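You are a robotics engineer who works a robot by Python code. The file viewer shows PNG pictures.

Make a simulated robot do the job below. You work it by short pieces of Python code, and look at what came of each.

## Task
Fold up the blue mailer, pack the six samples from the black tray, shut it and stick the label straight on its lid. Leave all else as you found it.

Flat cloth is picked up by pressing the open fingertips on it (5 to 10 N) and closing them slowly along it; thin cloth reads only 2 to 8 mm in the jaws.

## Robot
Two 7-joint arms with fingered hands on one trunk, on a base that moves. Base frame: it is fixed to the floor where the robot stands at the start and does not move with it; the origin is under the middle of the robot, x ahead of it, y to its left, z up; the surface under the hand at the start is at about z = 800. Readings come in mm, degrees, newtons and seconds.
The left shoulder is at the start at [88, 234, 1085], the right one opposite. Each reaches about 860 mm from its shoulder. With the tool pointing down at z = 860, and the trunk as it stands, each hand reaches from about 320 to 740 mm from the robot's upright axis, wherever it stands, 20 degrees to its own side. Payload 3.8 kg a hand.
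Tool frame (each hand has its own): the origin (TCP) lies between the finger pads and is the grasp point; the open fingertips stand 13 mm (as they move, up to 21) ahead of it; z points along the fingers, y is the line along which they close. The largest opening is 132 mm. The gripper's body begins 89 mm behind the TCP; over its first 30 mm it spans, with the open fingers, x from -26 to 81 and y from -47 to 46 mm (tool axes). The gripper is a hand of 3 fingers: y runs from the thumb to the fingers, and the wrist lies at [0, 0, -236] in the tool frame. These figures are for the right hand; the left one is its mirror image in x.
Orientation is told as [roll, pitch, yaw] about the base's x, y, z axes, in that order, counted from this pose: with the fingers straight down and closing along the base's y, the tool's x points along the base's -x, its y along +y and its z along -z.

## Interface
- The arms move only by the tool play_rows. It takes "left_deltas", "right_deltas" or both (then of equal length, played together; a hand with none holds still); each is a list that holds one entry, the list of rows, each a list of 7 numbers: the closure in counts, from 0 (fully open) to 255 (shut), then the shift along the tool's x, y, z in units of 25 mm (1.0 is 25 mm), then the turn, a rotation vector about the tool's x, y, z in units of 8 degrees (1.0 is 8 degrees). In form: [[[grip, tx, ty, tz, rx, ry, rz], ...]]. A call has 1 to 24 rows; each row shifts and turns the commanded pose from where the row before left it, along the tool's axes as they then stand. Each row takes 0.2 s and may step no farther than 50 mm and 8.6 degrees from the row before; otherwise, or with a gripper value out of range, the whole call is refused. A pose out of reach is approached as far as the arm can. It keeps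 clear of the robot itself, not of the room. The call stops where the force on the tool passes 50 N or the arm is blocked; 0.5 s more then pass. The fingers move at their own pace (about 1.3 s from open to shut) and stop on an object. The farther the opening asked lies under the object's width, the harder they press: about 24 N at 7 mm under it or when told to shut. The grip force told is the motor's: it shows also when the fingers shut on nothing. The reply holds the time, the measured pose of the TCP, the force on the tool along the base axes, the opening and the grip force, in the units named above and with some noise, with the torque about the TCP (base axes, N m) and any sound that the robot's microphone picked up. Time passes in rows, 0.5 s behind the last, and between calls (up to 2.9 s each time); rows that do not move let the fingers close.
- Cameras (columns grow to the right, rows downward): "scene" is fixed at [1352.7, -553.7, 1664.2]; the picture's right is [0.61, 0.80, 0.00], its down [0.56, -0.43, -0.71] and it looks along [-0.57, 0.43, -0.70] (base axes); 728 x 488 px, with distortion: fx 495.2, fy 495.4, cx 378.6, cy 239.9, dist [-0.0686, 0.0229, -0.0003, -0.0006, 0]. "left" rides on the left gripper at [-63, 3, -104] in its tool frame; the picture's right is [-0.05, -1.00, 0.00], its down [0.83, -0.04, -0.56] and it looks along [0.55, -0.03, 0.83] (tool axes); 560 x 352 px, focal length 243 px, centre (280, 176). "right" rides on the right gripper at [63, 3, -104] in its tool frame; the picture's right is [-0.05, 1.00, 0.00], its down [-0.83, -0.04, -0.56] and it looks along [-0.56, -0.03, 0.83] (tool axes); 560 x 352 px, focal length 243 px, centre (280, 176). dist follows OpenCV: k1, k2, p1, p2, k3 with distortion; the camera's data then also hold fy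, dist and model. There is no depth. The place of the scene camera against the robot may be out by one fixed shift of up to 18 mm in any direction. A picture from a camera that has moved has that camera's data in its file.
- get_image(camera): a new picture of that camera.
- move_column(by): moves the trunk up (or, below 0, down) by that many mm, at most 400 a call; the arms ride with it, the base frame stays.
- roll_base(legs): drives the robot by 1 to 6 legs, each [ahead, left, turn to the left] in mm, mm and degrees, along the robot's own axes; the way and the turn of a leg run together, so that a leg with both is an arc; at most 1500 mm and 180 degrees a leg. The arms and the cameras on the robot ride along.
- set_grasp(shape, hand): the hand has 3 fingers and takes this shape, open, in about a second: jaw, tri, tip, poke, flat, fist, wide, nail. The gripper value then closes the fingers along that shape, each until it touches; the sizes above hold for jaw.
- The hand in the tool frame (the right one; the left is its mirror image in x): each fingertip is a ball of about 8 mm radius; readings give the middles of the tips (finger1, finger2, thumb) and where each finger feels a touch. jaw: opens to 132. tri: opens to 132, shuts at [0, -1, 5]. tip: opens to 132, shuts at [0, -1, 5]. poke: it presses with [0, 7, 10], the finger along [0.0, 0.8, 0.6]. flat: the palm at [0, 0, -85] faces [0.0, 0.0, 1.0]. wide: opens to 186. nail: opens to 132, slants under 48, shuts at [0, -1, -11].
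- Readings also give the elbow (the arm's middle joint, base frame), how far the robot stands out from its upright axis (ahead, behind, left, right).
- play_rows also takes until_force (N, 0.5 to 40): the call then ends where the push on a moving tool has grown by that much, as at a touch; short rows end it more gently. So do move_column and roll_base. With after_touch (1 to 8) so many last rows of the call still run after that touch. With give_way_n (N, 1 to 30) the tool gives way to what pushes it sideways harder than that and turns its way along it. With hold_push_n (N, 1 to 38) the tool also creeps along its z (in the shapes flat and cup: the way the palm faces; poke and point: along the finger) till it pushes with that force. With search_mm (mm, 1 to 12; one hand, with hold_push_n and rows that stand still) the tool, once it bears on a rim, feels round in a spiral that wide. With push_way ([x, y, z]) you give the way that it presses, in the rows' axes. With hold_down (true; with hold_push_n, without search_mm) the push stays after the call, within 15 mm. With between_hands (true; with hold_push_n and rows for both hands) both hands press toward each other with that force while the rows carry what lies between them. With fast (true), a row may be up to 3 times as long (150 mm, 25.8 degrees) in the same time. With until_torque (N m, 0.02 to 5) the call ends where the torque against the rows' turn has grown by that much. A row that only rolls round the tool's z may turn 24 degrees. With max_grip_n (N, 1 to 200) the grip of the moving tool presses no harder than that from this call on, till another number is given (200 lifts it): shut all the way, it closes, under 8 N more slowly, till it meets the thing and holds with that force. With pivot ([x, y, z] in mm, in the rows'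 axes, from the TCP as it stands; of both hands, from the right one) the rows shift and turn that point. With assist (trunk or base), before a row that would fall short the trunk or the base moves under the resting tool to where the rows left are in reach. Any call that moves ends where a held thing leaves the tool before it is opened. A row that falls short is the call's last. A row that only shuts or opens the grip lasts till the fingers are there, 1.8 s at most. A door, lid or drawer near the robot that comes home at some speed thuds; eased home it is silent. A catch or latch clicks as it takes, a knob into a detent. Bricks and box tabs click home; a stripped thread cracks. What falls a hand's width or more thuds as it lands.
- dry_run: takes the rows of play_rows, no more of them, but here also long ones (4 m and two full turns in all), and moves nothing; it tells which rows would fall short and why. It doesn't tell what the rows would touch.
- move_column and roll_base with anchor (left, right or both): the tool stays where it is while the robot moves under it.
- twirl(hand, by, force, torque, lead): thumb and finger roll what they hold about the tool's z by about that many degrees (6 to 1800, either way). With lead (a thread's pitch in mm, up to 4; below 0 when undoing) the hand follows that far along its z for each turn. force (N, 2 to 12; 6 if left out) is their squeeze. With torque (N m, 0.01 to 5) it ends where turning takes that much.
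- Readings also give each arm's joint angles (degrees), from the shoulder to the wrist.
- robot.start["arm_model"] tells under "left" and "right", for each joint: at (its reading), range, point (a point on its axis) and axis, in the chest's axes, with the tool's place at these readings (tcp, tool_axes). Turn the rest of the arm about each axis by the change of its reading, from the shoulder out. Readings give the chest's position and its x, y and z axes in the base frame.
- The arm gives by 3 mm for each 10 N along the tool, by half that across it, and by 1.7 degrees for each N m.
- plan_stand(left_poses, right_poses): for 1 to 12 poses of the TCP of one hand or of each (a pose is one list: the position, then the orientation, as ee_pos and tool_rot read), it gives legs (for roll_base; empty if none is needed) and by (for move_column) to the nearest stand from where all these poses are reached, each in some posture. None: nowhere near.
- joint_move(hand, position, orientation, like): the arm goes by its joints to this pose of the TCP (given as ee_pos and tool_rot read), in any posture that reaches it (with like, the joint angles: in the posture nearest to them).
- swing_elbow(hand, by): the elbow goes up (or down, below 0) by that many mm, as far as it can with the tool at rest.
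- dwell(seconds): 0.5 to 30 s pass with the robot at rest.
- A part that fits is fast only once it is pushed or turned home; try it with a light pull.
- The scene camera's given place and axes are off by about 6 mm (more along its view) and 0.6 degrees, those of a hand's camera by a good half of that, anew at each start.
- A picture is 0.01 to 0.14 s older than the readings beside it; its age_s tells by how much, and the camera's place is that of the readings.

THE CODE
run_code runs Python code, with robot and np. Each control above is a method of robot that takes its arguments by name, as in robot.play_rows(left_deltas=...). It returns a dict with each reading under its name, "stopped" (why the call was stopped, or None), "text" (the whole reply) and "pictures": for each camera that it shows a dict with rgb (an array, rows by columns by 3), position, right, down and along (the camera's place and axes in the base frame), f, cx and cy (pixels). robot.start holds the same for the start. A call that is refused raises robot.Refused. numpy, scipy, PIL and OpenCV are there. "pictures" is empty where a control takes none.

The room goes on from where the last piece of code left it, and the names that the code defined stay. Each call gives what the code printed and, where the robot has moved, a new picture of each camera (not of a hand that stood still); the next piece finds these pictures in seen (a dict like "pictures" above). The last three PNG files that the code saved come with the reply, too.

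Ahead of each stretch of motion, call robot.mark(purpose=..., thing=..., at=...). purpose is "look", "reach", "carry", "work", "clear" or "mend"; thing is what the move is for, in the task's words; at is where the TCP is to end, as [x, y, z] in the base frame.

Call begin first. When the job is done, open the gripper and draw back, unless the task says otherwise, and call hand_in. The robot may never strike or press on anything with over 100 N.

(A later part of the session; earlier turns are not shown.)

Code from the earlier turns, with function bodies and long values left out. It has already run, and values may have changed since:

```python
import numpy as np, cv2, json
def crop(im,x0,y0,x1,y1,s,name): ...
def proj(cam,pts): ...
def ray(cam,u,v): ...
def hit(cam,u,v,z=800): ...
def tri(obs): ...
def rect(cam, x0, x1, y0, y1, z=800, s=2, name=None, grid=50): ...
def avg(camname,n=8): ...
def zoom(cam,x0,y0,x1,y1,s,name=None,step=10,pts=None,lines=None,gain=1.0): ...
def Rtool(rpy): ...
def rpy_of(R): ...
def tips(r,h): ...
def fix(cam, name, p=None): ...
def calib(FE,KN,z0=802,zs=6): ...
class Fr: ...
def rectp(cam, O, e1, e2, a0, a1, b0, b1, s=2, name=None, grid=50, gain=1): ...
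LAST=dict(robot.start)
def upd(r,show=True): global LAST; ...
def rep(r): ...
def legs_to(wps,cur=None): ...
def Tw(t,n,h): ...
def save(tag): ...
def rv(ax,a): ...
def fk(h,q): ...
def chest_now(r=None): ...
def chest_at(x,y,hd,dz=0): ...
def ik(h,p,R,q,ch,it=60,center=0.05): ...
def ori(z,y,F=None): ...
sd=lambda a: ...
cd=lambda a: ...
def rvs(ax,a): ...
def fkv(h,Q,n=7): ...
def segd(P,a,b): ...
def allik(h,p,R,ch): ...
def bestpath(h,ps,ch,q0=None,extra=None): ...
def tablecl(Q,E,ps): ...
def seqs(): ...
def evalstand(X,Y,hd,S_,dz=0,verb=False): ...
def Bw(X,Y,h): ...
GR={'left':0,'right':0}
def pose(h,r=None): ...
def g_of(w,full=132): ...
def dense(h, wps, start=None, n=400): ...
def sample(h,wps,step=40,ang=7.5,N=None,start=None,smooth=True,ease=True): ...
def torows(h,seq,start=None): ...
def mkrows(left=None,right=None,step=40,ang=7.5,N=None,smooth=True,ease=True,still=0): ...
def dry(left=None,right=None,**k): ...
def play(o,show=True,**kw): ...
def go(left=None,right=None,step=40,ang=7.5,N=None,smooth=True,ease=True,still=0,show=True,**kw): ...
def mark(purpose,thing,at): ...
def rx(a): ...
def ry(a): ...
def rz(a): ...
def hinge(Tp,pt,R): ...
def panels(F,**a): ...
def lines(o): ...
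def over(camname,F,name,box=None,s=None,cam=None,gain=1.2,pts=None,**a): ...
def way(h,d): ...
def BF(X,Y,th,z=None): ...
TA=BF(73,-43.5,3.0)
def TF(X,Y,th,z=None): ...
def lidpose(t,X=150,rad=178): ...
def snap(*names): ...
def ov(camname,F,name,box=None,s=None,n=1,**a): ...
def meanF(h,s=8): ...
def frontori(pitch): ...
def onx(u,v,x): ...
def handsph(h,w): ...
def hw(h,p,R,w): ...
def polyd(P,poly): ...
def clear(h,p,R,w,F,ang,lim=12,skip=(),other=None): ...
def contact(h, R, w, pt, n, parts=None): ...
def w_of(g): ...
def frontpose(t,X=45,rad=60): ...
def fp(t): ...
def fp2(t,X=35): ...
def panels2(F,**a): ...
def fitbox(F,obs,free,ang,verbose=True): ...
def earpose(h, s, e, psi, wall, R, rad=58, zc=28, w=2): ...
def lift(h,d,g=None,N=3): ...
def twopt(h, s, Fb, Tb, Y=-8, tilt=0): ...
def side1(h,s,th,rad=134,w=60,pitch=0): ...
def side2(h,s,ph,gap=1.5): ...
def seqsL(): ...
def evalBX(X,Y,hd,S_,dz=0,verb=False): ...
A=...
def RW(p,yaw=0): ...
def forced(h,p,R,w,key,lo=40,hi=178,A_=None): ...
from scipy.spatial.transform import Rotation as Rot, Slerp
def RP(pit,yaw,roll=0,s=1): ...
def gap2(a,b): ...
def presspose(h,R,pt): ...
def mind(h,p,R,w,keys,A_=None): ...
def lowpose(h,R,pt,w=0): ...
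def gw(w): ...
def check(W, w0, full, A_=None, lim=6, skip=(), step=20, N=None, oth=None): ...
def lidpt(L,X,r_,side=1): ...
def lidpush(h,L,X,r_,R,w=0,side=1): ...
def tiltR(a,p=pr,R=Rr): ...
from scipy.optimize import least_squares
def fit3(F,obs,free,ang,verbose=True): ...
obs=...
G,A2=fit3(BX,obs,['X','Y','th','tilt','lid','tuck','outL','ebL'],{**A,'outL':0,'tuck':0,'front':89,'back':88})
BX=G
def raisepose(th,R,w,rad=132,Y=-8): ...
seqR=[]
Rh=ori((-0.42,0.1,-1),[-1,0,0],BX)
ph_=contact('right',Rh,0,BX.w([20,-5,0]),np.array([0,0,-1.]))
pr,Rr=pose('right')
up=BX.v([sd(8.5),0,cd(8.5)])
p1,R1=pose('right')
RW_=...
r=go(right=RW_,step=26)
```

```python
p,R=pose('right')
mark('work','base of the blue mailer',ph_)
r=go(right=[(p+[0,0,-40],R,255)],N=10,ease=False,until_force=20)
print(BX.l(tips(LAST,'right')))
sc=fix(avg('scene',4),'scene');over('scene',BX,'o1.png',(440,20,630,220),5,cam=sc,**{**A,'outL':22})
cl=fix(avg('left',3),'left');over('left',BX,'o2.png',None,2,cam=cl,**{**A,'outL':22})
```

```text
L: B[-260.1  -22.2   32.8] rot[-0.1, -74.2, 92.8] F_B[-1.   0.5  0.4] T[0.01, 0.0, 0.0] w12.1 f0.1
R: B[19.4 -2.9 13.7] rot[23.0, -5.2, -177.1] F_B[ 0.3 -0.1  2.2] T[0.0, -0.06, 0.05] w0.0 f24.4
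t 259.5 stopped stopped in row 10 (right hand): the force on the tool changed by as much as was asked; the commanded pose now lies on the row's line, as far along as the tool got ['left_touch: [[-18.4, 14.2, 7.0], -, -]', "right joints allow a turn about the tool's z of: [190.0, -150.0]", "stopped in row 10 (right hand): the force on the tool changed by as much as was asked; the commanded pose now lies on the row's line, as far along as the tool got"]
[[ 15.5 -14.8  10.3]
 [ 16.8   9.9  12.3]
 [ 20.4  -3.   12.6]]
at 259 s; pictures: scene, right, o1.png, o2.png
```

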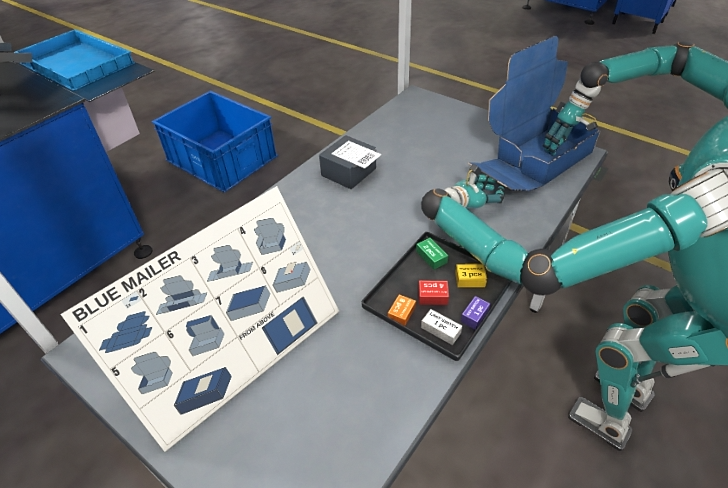

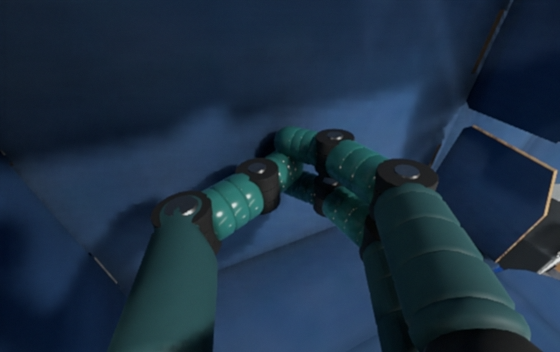

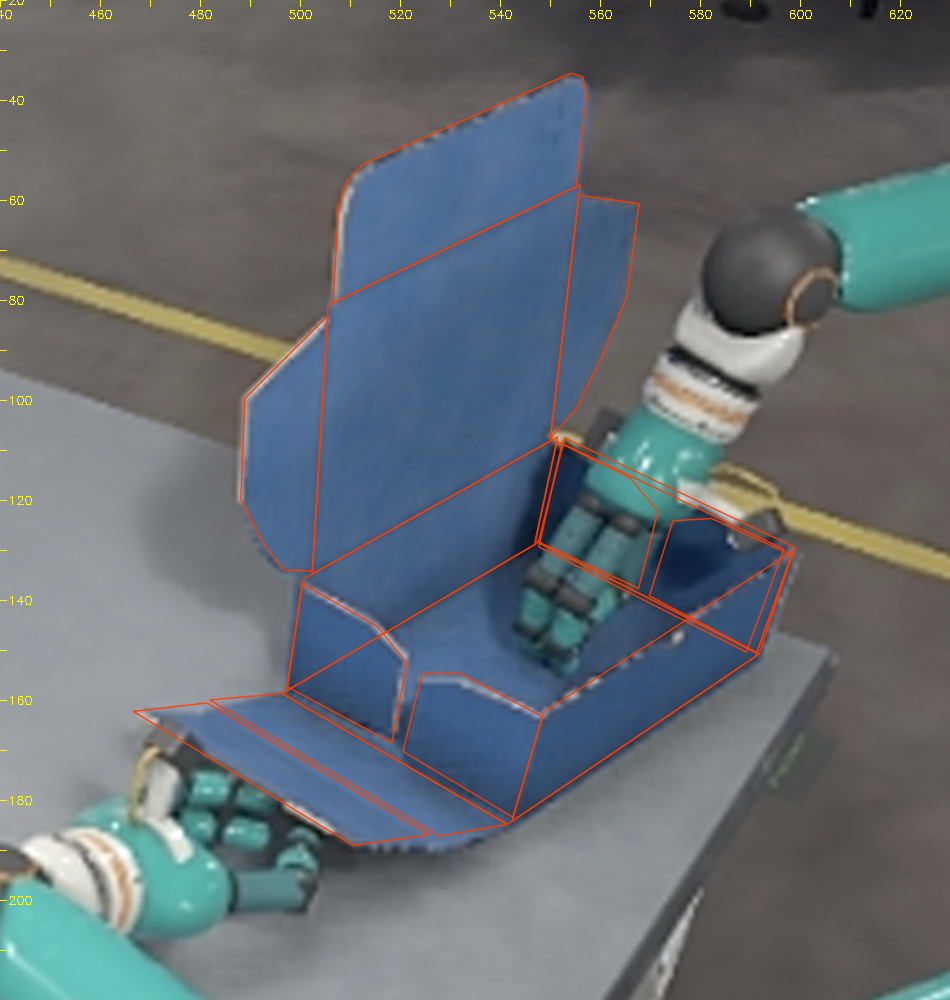

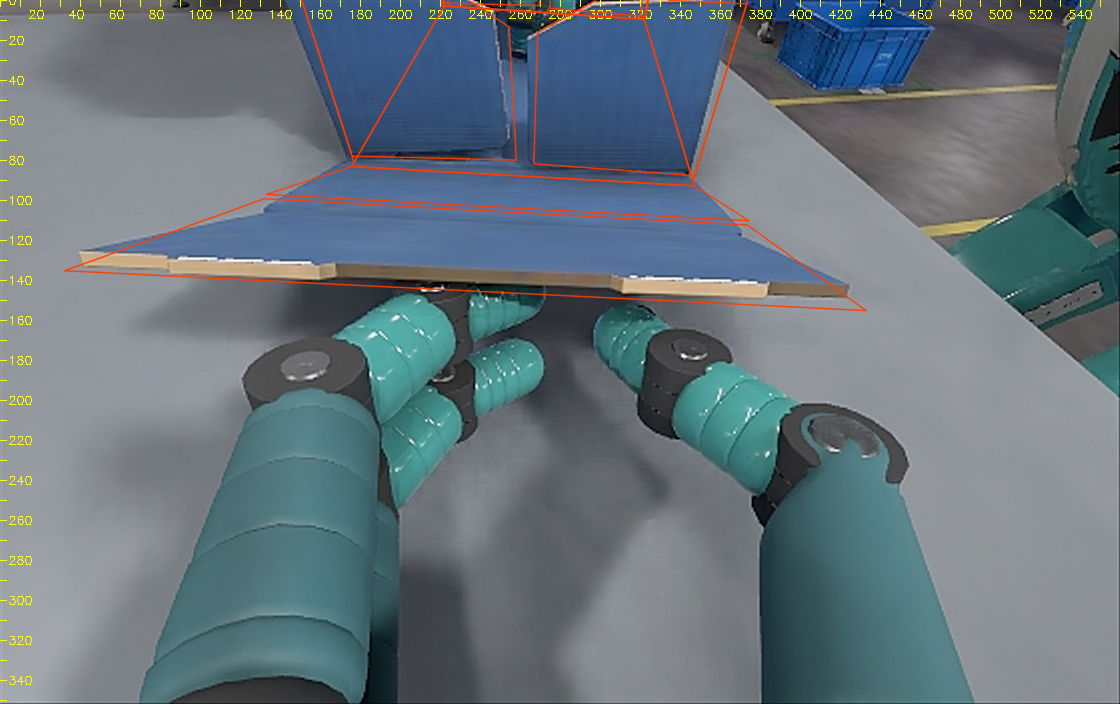

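```python
p,R=pose('right')
r=go(right=[(p+[0,0,-10],R,255)],N=2,ease=False)
seqR=[]
for th,pit,roll,w,rad in[(36,13,-72,14,128),(50,9,-48,24,126),(65,5,-24,42,126),(80,2,-6,54,128)]:
    R=RP(pit,0,roll);q=raisepose(th,R,w,rad);seqR.append(q)
mark('work','left side wall of the blue mailer',side2('left',-1,60)[0])
r=go(left=seqR+[side2('left',-1,ph) for ph in(5,30,60)],step=14,ang=6)
ov('scene',BX,'o1.png',(440,20,630,220),5,**{**A,'outL':90,'inL':60})
ov('right',BX,'o2.png',None,2,**{**A,'outL':90,'inL':60})
```

```text
L: B[-260.1  -22.7   32.6] rot[-0.1, -74.2, 92.8] F_B[ 0.1 -0.  -0.4] T[-0.05, -0.02, 0.02] w12.4 f0.0
R: B[18.8 -4.8 14.4] rot[23.5, -5.5, -177.2] F_B[ 1.2  1.5 19.8] T[-0.05, -0.26, 0.0] w0.0 f24.2
t 260.3 stopped None ['left_touch: [[-18.0, 13.6, 6.8], -, -]', 'right_touch: [[13.2, -0.9, 7.0], -, -]', "right joints allow a turn about the tool's z of: [190.0, -150.0]"]
L: B[-114.    -8.4   86.8] rot[47.9, 0.7, 3.8] F_B[-2.8  0.6  1.1] T[0.13, -0.01, -0.01] w64.6 f0.0
R: B[18.9 -4.8 14.4] rot[23.5, -5.5, -177.2] F_B[ 0.5  1.4 18.9] T[-0.07, -0.25, -0.01] w0.0 f23.7
t 266.2 stopped None ['left_touch: [[-16.2, 41.8, 14.3], -, -]', 'right_touch: [[12.5, -0.8, 7.8], -, -]', "left joints allow a turn about the tool's z of: [120.0, -220.0]"]
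at 266 s; pictures: scene, left, o1.png, o2.png
```

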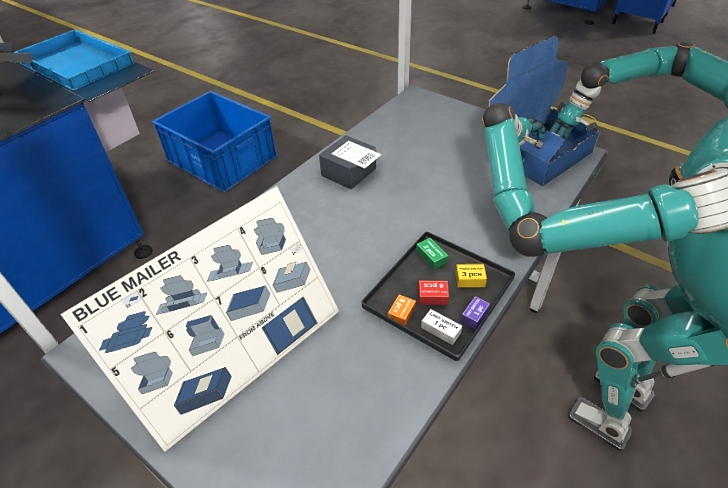

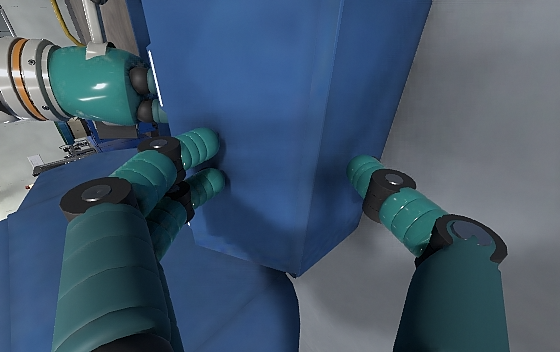

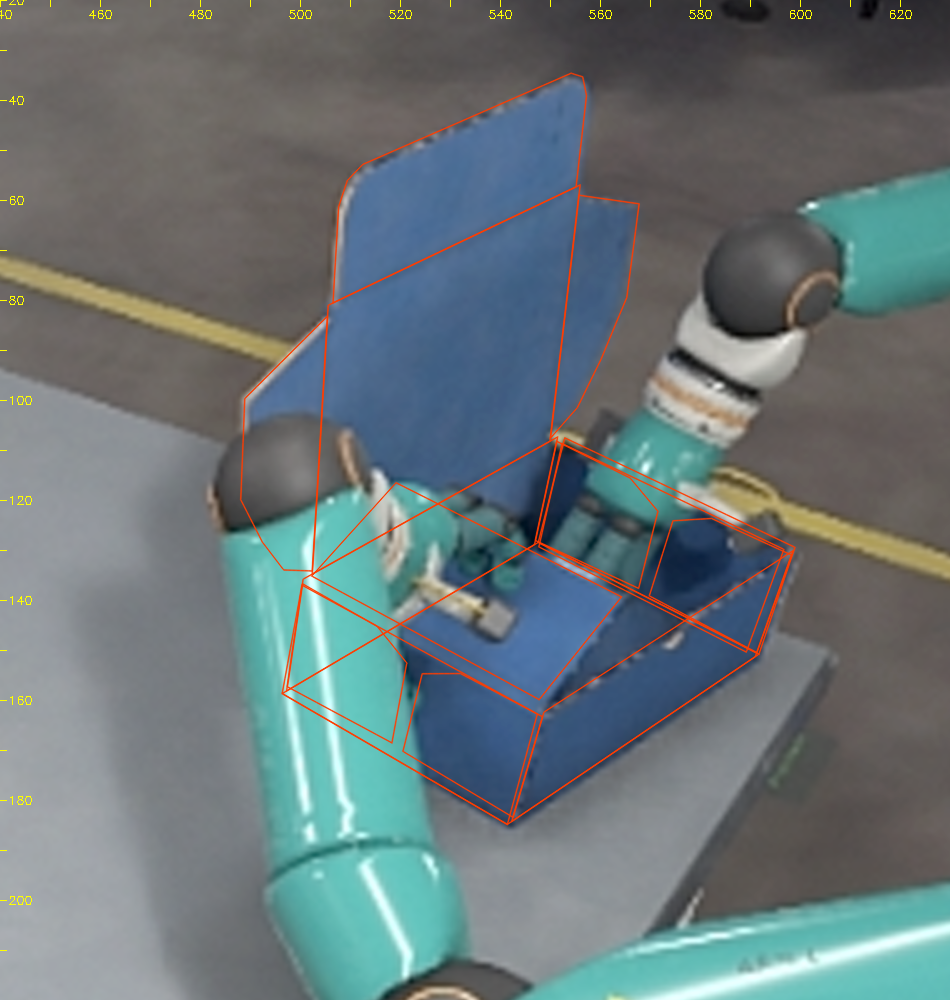

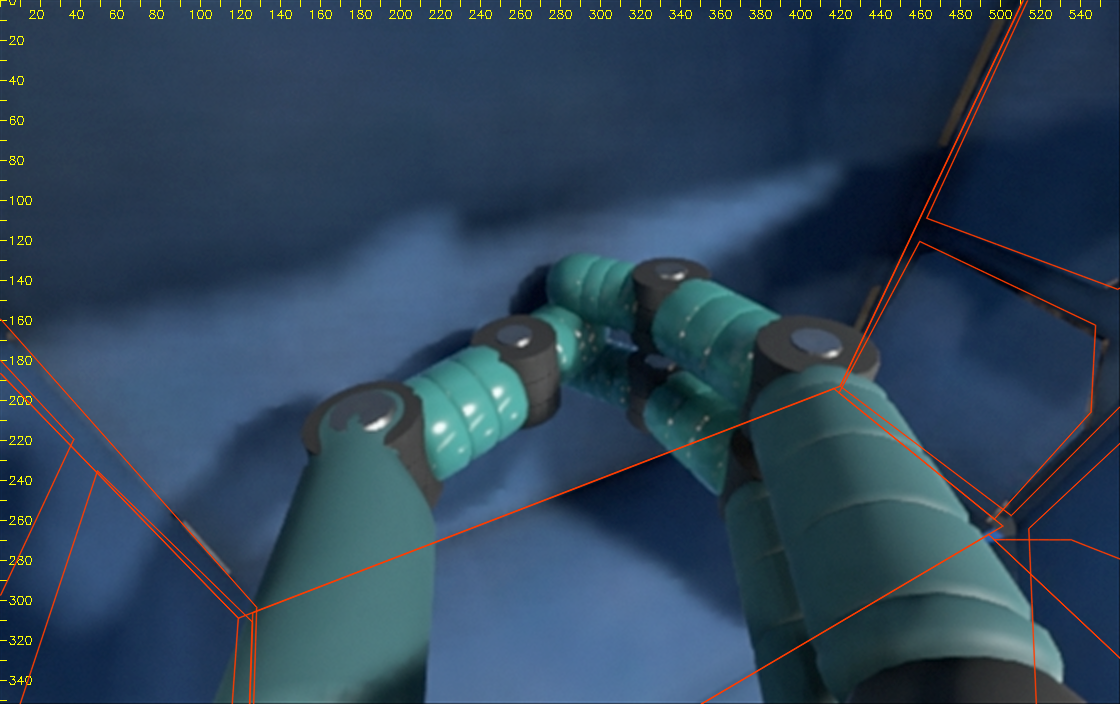

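```python
LW=[]
for ph,dy in[(90,-5),(120,-12),(150,-18),(168,-20),(180,-20)]:
    p,R,g=side2('left',-1,ph,gap=0.5);LW.append((p+BX.v([0,dy,0]),R,g))
mark('work','left inner wall of the blue mailer',LW[-1][0])
r=go(left=LW,step=12,ang=6,still=2,max_grip_n=12)
print(BX.l(tips(LAST,'left')))
cr=fix(avg('right',4),'right');over('right',BX,'o2.png',(380,0,560,290),3.5,cam=cr,**{**A,'outL':90,'inL':180})
ov('left',BX,'o1.png',None,2,**{**A,'outL':90,'inL':180})
```

```text
L: B[-119.2  -28.6   36.2] rot[-1.3, 5.6, 2.6] F_B[6.1 1.7 2.4] T[0.06, 0.02, -0.02] w31.5 f10.6
R: B[19.  -4.9 14.3] rot[23.6, -5.5, -177.2] F_B[-1.   1.3 17.3] T[-0.05, -0.25, -0.01] w0.0 f24.3
t 269.4 stopped None ['left_mean force: [-1.26, 4.26, 2.1]', 'left_touch: [[-11.5, 19.2, 7.8], [11.3, 17.7, 6.0], -]', 'right_mean force: [-0.99, -0.05, 17.36]', 'right_touch: [[12.9, -1.2, 7.9], -, -]', "left joints allow a turn about the tool's z of: [150.0, -200.0]"]
[[ -94.8  -40.3   28.8]
 [ -95.4  -16.5   31.4]
 [-137.4  -28.4   34.6]]
at 270 s; pictures: scene, left, o2.png, o1.png
```

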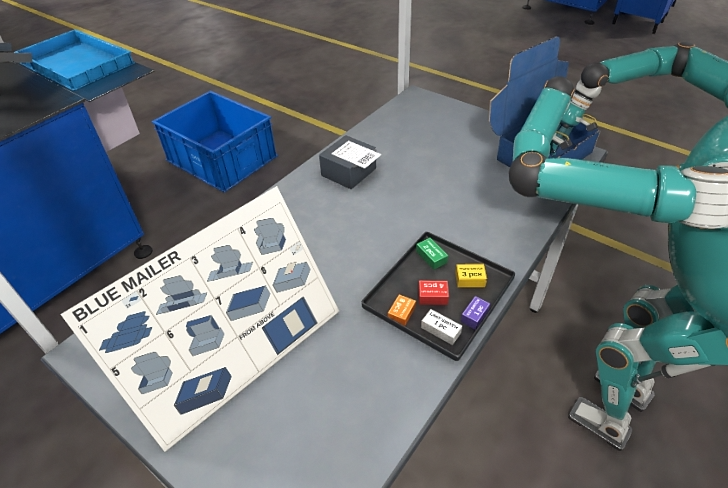

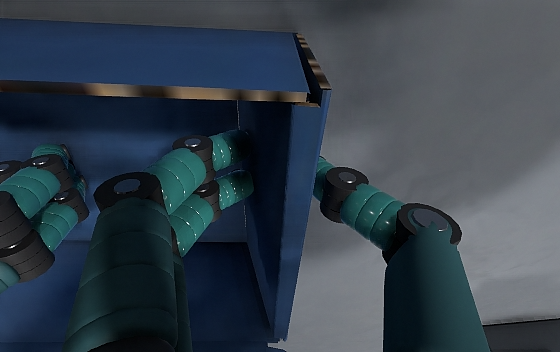

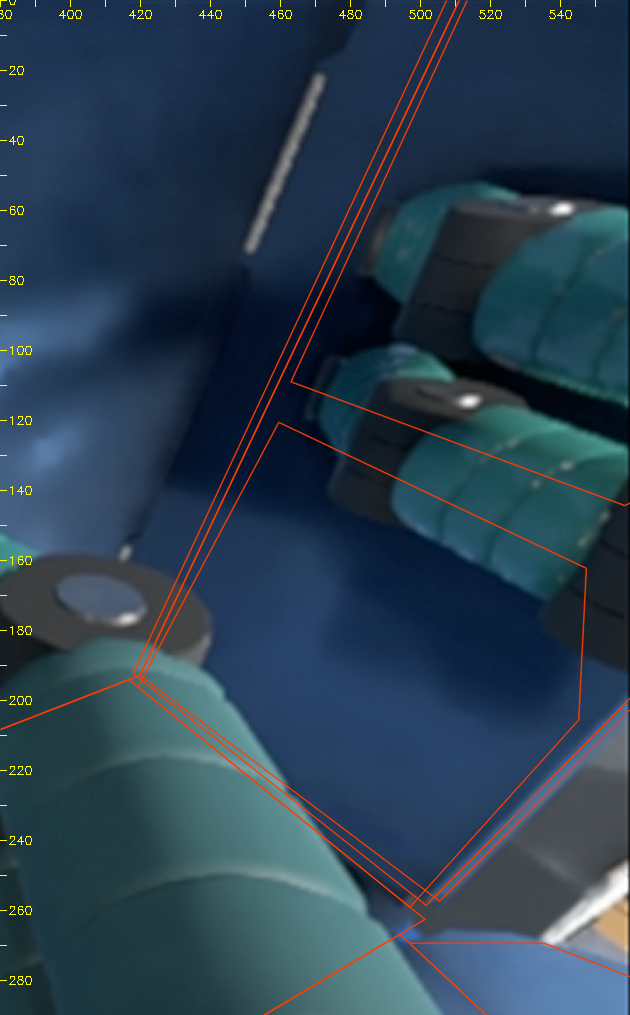

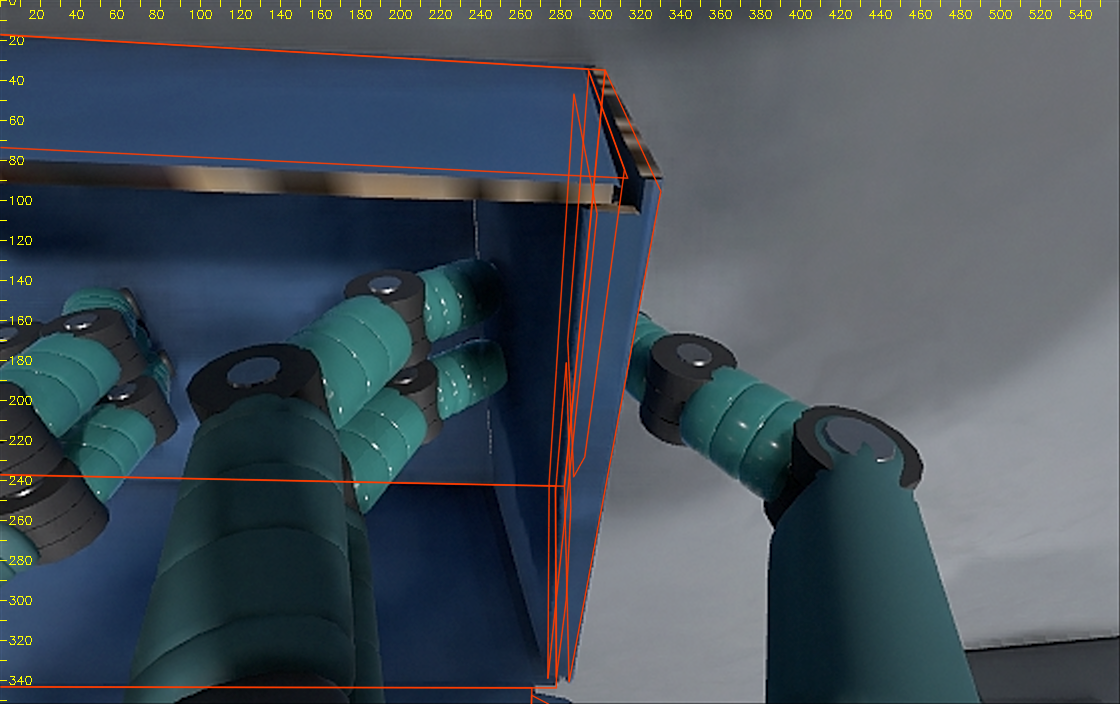

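```python
r=robot.play_rows(left_deltas=[[[255,0,0,0,0,0,0],[255,0,0,0,0,0,0]]],max_grip_n=24);GR['left']=255;upd(r,True)
print(BX.l(tips(LAST,'left')))
cr=fix(avg('right',4),'right');over('right',BX,'o2.png',(380,0,560,290),3.5,cam=cr,**{**A,'outL':90,'inL':180})
```

```text
L: B[-120.9  -28.6   35.3] rot[-1.1, 5.6, 2.5] F_B[6.8 1.9 2. ] T[0.13, 0.05, 0.01] w25.7 f19.6
R: B[18.8 -5.1 14.3] rot[23.7, -5.5, -177.2] F_B[-1.6  0.5 17.7] T[-0.05, -0.27, -0.04] w0.0 f23.7
t 270.6 stopped None ['left_mean force: [-1.88, 8.08, 2.0]', 'left_touch: [[-11.9, 17.6, 7.0], [11.2, 16.5, 6.3], [-0.6, -6.9, 1.4]]', 'right_mean force: [-0.8, -0.87, 17.17]', 'right_touch: [[13.0, -0.1, 6.7], -, -]', "left joints allow a turn about the tool's z of: [150.0, -200.0]"]
[[ -97.8  -39.8   29.3]
 [ -98.6  -16.4   30.8]
 [-133.9  -28.9   34.2]]
at 271 s; pictures: scene, o2.png
```

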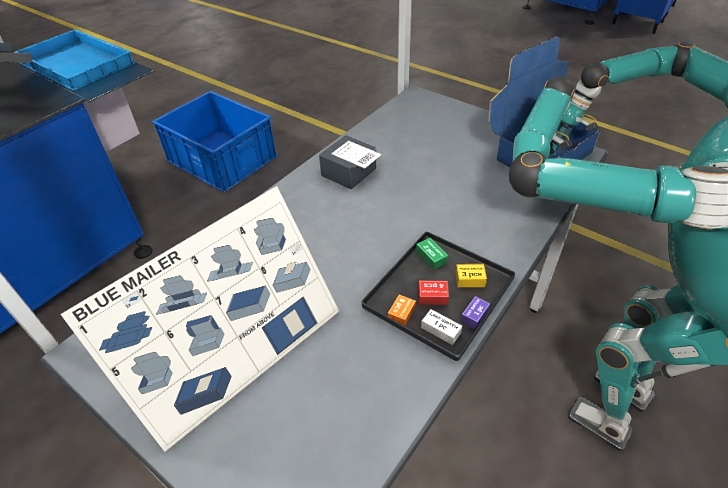

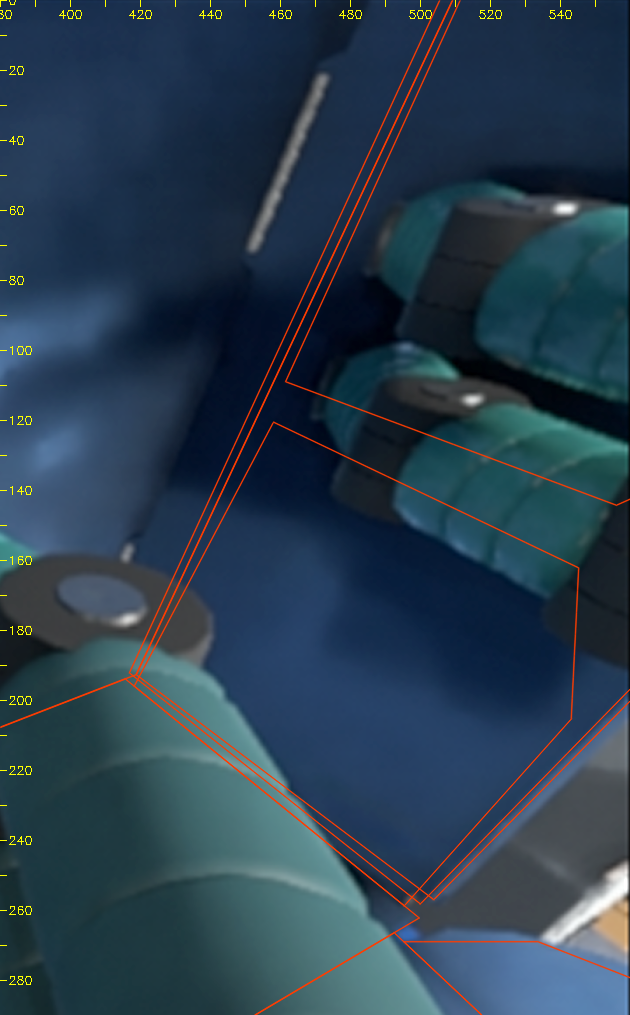

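```python
p,R=pose('left');piv=BX.w([-128,-28,34]);wps=[]
for a in(6,13):
    Q=BX.R@ry(-a)@BX.R.T;wps.append((piv+Q@(p-piv)+BX.v([0.1*a,0,0.15*a]),Q@R,255))
print(BX.l(wps[-1][0]),BX.R.T@wps[-1][1][:,2])
r=go(left=wps,N=5,ease=False,still=2)
print(BX.l(tips(LAST,'left')))
cr=fix(avg('right',4),'right');over('right',BX,'o2.png',(380,0,560,290),3.5,cam=cr,**{**A,'outL':90,'inL':180})
```

```text
[-120.1  -28.6   38.8] [ 0.2  0.1 -1. ]
L: B[-124.   -28.6   37.5] rot[11.6, 5.1, 3.7] F_B[-3.7 -1.3 -5.9] T[-0.07, -0.02, -0.01] w13.5 f23.4
R: B[18.6 -5.1 14.2] rot[23.5, -5.5, -177.1] F_B[ 0.2  1.  17.7] T[-0.03, -0.25, -0.01] w0.0 f24.1
t 272.4 stopped None ['left_mean force: [0.35, -2.54, -7.48]', 'left_touch: [[-10.9, 6.9, 3.1], [11.9, 6.8, 2.6], [-0.2, -2.1, 3.1]]', 'right_mean force: [-0.22, 0.48, 17.76]', 'right_touch: [[12.9, 0.2, 6.5], -, -]', "left joints allow a turn about the tool's z of: [140.0, -200.0]"]
[[-111.3  -40.2   35.2]
 [-112.   -16.4   36.9]
 [-131.4  -28.5   36.2]]
at 272 s; pictures: scene, left, o2.png
```

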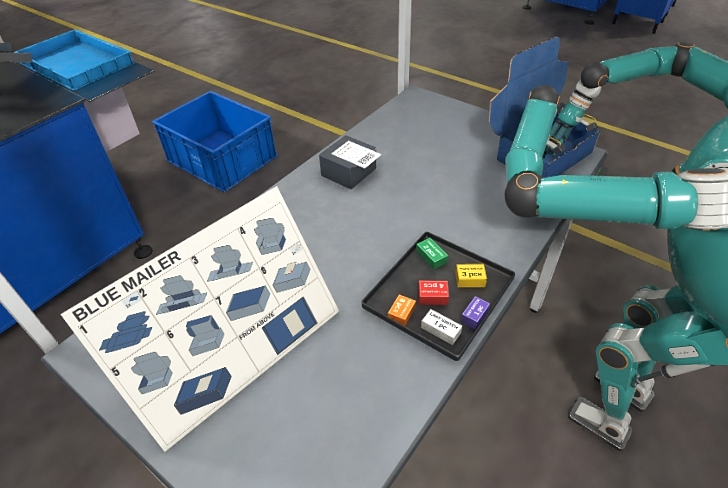

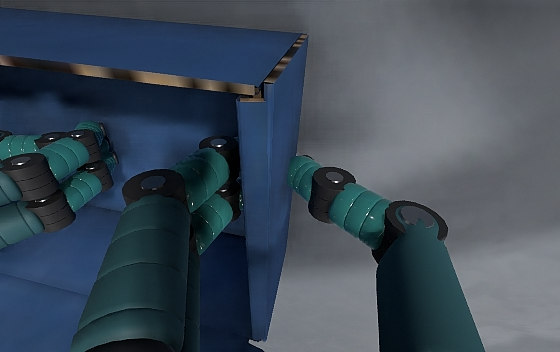

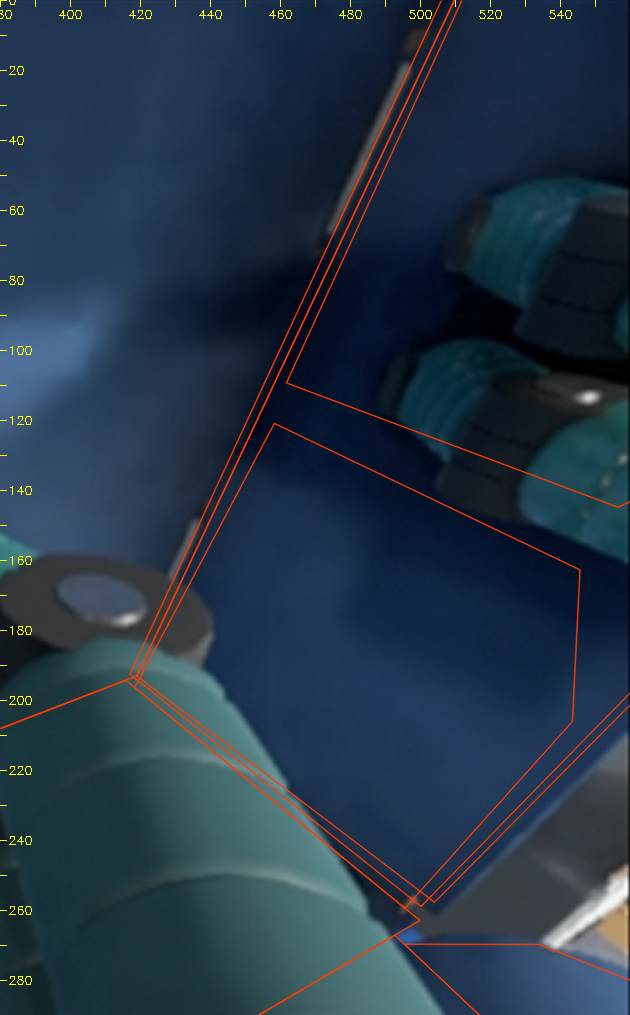

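```python
A.update(outL=90,inL=180)
cl=fix(avg('left',3),'left');print(BX.l(hit(cl,240,110,BX.o[2]+78)),BX.l(hit(cl,274,110,BX.o[2]+74.5)))
def thumbpress(h,R,pt): return np.array(pt)+[0,0,8.0]-R@np.array([0,-9.7,-2.7])
best=[]
for Y in(42,50,56):
  for yaw in(0,8,16,24):
    for roll in(-15,0,15):
      R=RP(41,yaw,roll,s=-1);p=thumbpress('right',R,BX.w([-121,Y,78]));o=('left',)+tuple(pose('left'))+(8,)
      g_=min(gap2(('right',p+BX.v(d),R,0),o) for d in([0,0,-4],[0,0,10],[30,0,15]));m=mind('right',p+[0,0,-4],R,0,('lid','back','dustL','tuck'))
      best.append((round(min(g_[0],m[0]),1),Y,yaw,roll,g_[1:],m[1]))
best.sort(reverse=True);print(best[:5])
_,Y,yaw,roll,_,_=best[0];Rq=RP(41,yaw,roll,s=-1);pq=thumbpress('right',Rq,BX.w([-121,Y,78]));print(BX.l(pq))
p,R=pose('right');sl=Slerp([0,1],Rot.from_matrix([R,Rq]))
RW_=[(p+BX.v([0,0,24]),R,255),(BX.w([0,15,75]),sl(.35).as_matrix(),255),(BX.w([-60,Y-8,108]),sl(.8).as_matrix(),255),(pq+BX.v([12,0,16]),Rq,255),(pq+BX.v([0,0,9]),Rq,255)]
dry(right=RW_);check({'right':RW_},{'right':0},{'right':132},step=26)
```

```text
[-118.   -76.6   78. ] [-125.4  -76.2   74.5]
[(19.7, 42, 8, 0, ('cam', 'palm'), 'dustL'), (np.float64(17.2), 42, 16, -15, ('f15', 'palm'), 'dustL'), (np.float64(17.0), 42, 8, -15, ('f14', 'palm'), 'dustL'), (17.0, 42, 0, -15, ('f14', 'palm'), 'tuck'), (16.8, 50, 8, -15, ('f14', 'palm'), 'dustL')]
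[-129.3   43.2   91.5]
7 rows: every row is in reach
right fingertips at the last pose, as now bent (base frame): [[658.0, 426.0, 889.0], [634.0, 427.0, 888.0], [647.0, 430.0, 887.0]]
0 [([19.0, -5.0, 25.0], 0)] [] 
1 [([17.0, -3.0, 48.0], 0)] [] 
2 [([6.0, 10.0, 67.0], 0)] [] 
3 [([-8.0, 19.0, 83.0], 0)] [] 
4 [([-27.0, 26.0, 97.0], 0)] [] 
5 [([-50.0, 32.0, 107.0], 0)] [] 
6 [([-73.0, 37.0, 108.0], 0)] [] 
7 [([-97.0, 41.0, 108.0], 0)] [] 
8 [([-120.0, 43.0, 107.0], 0)] [] 
9 [([-129.0, 43.0, 101.0], 0)] [] (27, 'palm', 'cam')
at 272 s; pictures: scene
```

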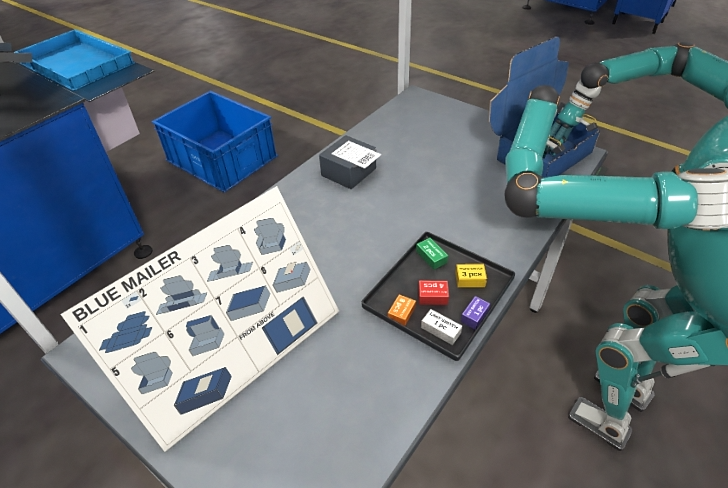

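```python
pl,Rl=pose('left')
r=go(left=[(pl+BX.v([-3,0,-4]),Rl,255)],N=2,ease=False,max_grip_n=7)
mark('work','top of the left side wall of the blue mailer',pq)
r=go(right=[(p_+[0,0,10],R_,g_) for p_,R_,g_ in RW_],step=28)
print(BX.l(tips(LAST,'right')))
p,R=pose('right');d=BX.l(pq)-BX.l(p);print(d)
r=go(right=[(p+BX.v([d[0],d[1],d[2]+2]),R,255),(p+BX.v([d[0],d[1],d[2]-24]),R,255)],N=10,ease=False,until_force=32)
print(BX.l(tips(LAST,'right')),BX.l(tips(LAST,'left')))
```

```text
L: B[-124.5  -28.5   35.9] rot[11.8, 5.4, 3.7] F_B[ 0.7 -2.2  1.7] T[-0.05, -0.01, -0.01] w12.6 f8.0
R: B[18.6 -5.1 14.2] rot[23.6, -5.6, -177.3] F_B[-0.1  1.7 17.4] T[-0.06, -0.22, -0.02] w0.0 f23.9
t 273.2 stopped None ['left_touch: [[-11.1, 8.3, 3.2], [11.6, 8.0, 3.9], [-0.3, -2.4, 2.3]]', 'right_touch: [[12.8, 0.2, 6.7], -, -]', "left joints allow a turn about the tool's z of: [140.0, -200.0]"]
L: B[-124.6  -27.7   34.6] rot[11.7, 5.2, 3.6] F_B[-0.9 -0.6  2.5] T[-0.03, -0.01, -0.04] w11.8 f7.2
R: B[-130.3   43.5   97.3] rot[48.0, 0.3, 174.7] F_B[ 0.3 -0.3  0.2] T[0.0, 0.0, 0.01] w0.0 f23.9
t 275.8 stopped None ['left_touch: [[-11.4, 7.3, 2.3], [11.8, 8.5, 3.6], [-0.6, -1.5, 3.0]]', "right joints allow a turn about the tool's z of: [190.0, -150.0]"]
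[[-134.7   32.2   96.2]
 [-131.8   56.4   96. ]
 [-129.8   43.2   95.9]]
[ 1.  -0.3 -5.8]
L: B[-126.4  -28.3   34.7] rot[11.6, 5.3, 3.8] F_B[-2.9  2.3  1.8] T[-0.02, 0.01, -0.04] w9.6 f6.9
R: B[-129.3   42.5   81.1] rot[48.8, -0.4, 174.6] F_B[ 2.6 -2.2 20.9] T[0.18, -0.01, 0.03] w0.0 f24.0
t 278.1 stopped None ['left_touch: [[-10.8, 6.9, 4.0], [11.9, 7.8, 3.7], [-0.5, -1.5, 3.1]]', 'right_touch: [-, -, [-0.1, -1.0, -2.1]]', "right joints allow a turn about the tool's z of: [190.0, -150.0]", 'heard: click, click']
[[-133.7   31.3   79.9]
 [-130.9   55.5   80. ]
 [-131.2   42.8   86.4]] [[-111.2  -39.8   31.2]
 [-111.2  -16.6   32.5]
 [-134.9  -27.6   30.7]]
at 278 s; pictures: scene, right, left
```

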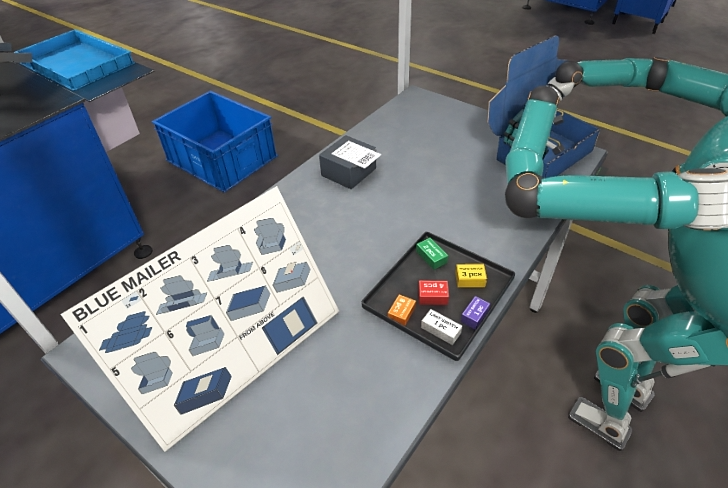

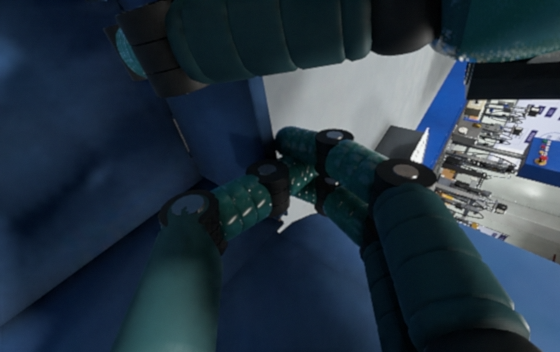

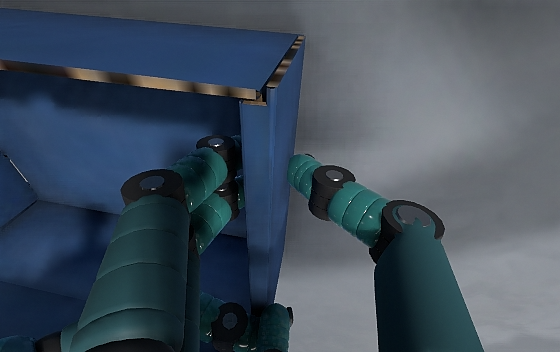

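```python
sc=fix(avg('scene',10),'scene')
zoom(sc,405,230,495,295,14,'o1.png',gain=1.0)
zoom(sc,380,270,500,352,11,'o2.png',gain=1.0)
```

```text
at 278 s; pictures: o1.png, o2.png
```

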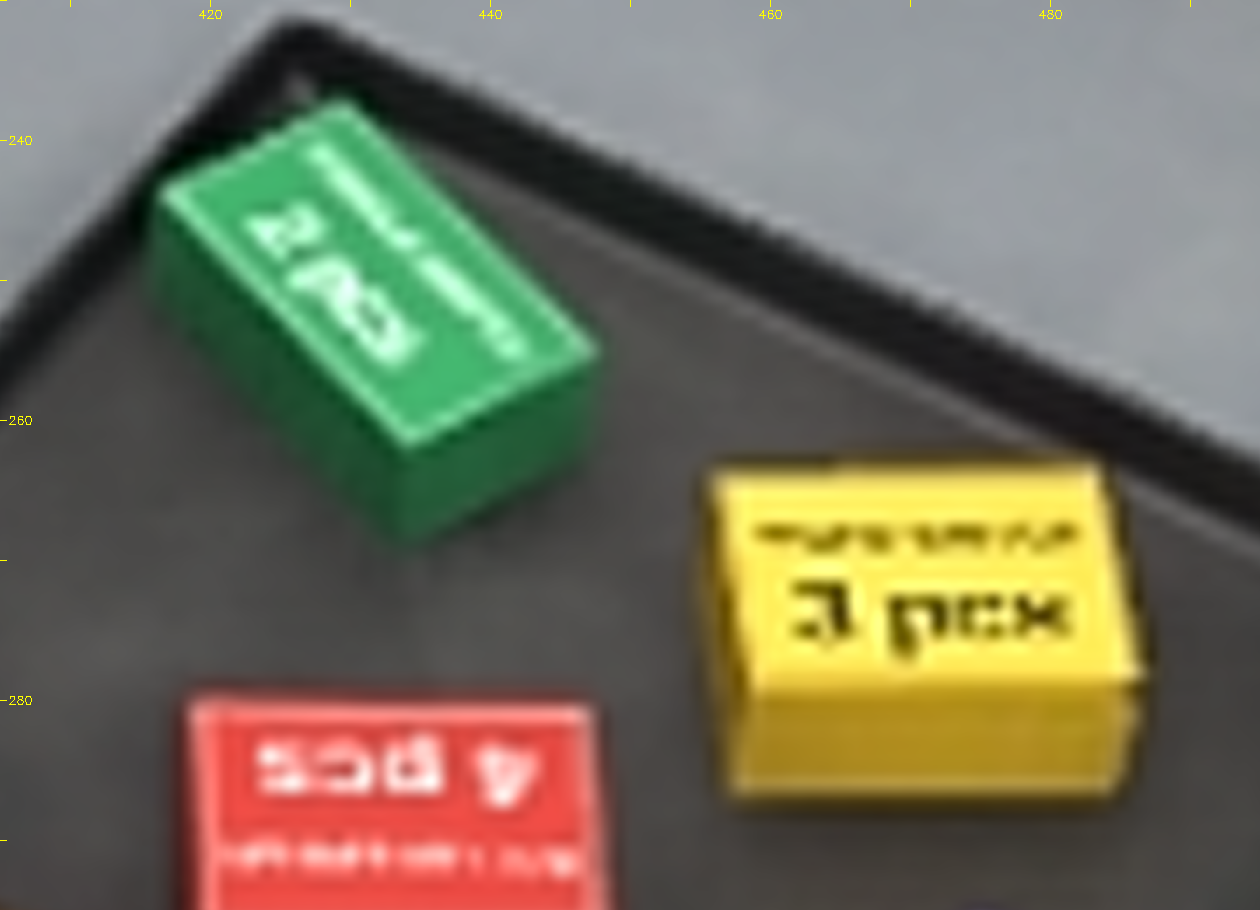

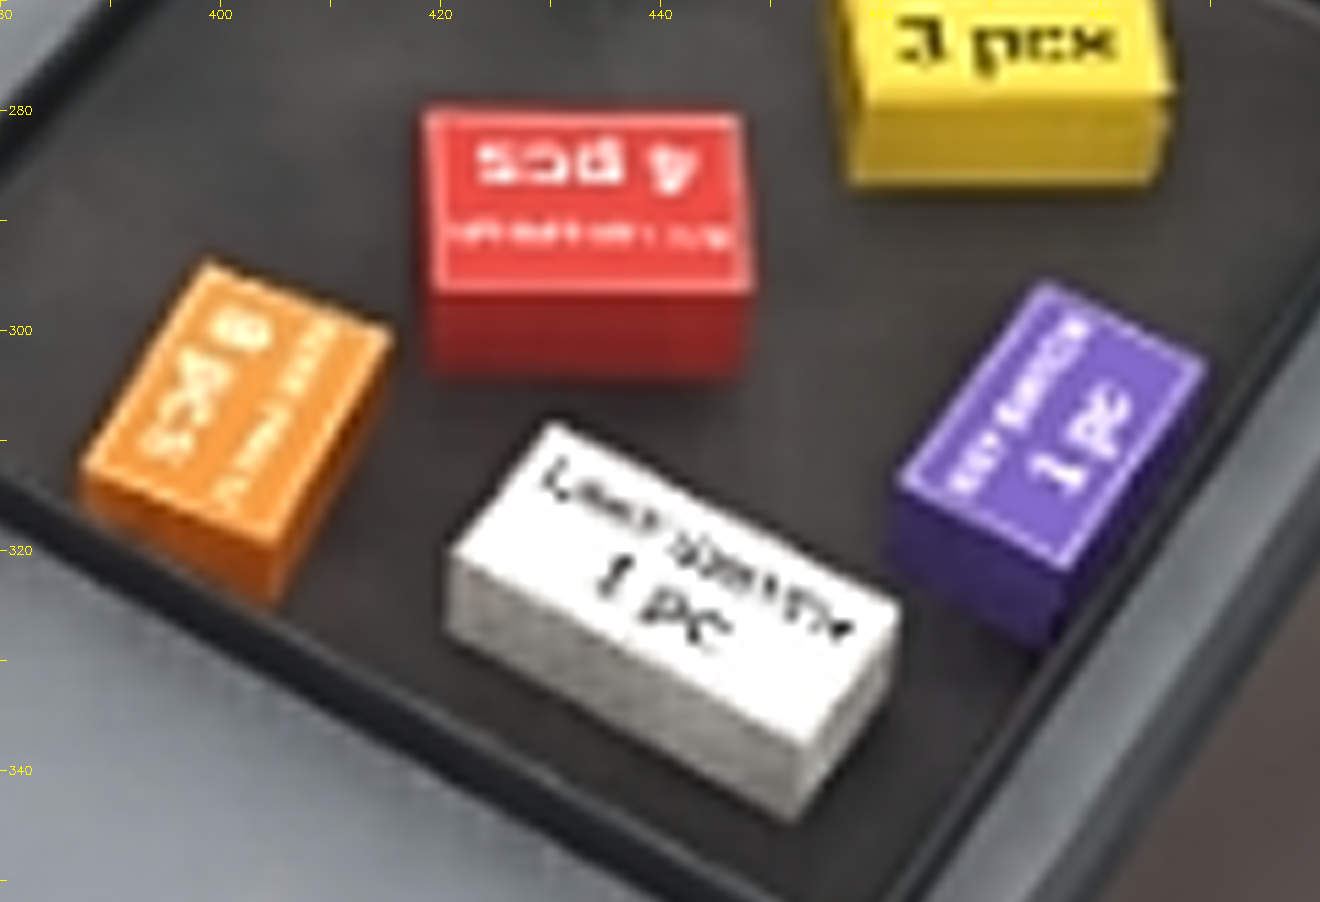

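```python
def u1(x,y): return (405+x/14,230+y/14)
def u2(x,y): return (380+x/11,270+y/11)
SO={'green':([u1(158,192),u1(343,100),u1(600,350),u1(408,450)],[(3,u1(405,550)),(0,u1(155,285)),(2,u1(582,455))]),
'yellow':([u1(710,468),u1(1102,463),u1(1147,682),u1(750,697)],[(3,u1(730,800)),(2,u1(1118,793))]),
'red':([u2(421,105),u2(744,113),u2(755,295),u2(433,292)],[(3,u2(428,378)),(2,u2(740,382))]),
'orange':([u2(206,259),u2(395,333),u2(278,543),u2(80,465)],[]),
'purple':([u2(1045,281),u2(1207,362),u2(1065,571),u2(898,484)],[(3,u2(882,562)),(2,u2(1042,652))]),
'white':([u2(553,421),u2(901,604),u2(806,743),u2(449,550)],[(2,u2(792,824)),(3,u2(446,632))])}
ZT=801.5
def scorn(x):
    cx,cy,a,L,W,H=x;c,s=cd(a),sd(a);P=np.array([[-1,1],[1,1],[1,-1],[-1,-1]])*[L/2,W/2]
    P=P@np.array([[c,s],[-s,c]])+[cx,cy];q=TA.w(np.c_[P,np.zeros(4)]);t=q.copy();t[:,2]=ZT+H;q[:,2]=ZT;return t,q
SM={}
for k,(top,bot) in SO.items():
    P=np.array([TA.l(hit(sc,*uv,829))[:2] for uv in top]);e=P[1]-P[0]+P[2]-P[3]
    x0=[*P.mean(0),np.degrees(np.arctan2(e[1],e[0])),np.linalg.norm(e)/2,np.linalg.norm(P[0]-P[3]),28]
    def res(x):
        t,q=scorn(x);return np.concatenate([(proj(sc,t)-np.array(top)).ravel()]+[proj(sc,q[i])[0]-uv for i,uv in bot]+[[(x[5]-28)/20]])
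    s=least_squares(res,x0);x=s.x.copy()
    if x[3]<x[4]: x[3],x[4]=x[4],x[3];x[2]+=90
    x[2]=(x[2]+90)%180-90;SM[k]=x;print(k,x.round(1),np.abs(s.fun).max().round(2))
im=rectp(sc,np.r_[TA.w([0,0,0])[:2],829],TA.v([1,0,0]),TA.v([0,1,0]),-760,-420,-180,140,3,'o1.png')
```

```text
green [-508.6   43.7   68.5   70.8   38.6   24.4] 0.28
yellow [-517.2  -64.8  -53.2   63.    47.4   26.7] 0.32
red [-608.5  -22.3  -55.6   62.7   46.8   27.4] 0.41
orange [-688.9    5.6    9.4   55.1   40.7   28. ] 0.13
purple [-602.5 -122.8    0.5   59.2   35.1   25.8] 0.26
white [-675.4  -82.9  -88.9   75.3   36.5   26.4] 0.19
at 278 s; pictures: o1.png
```

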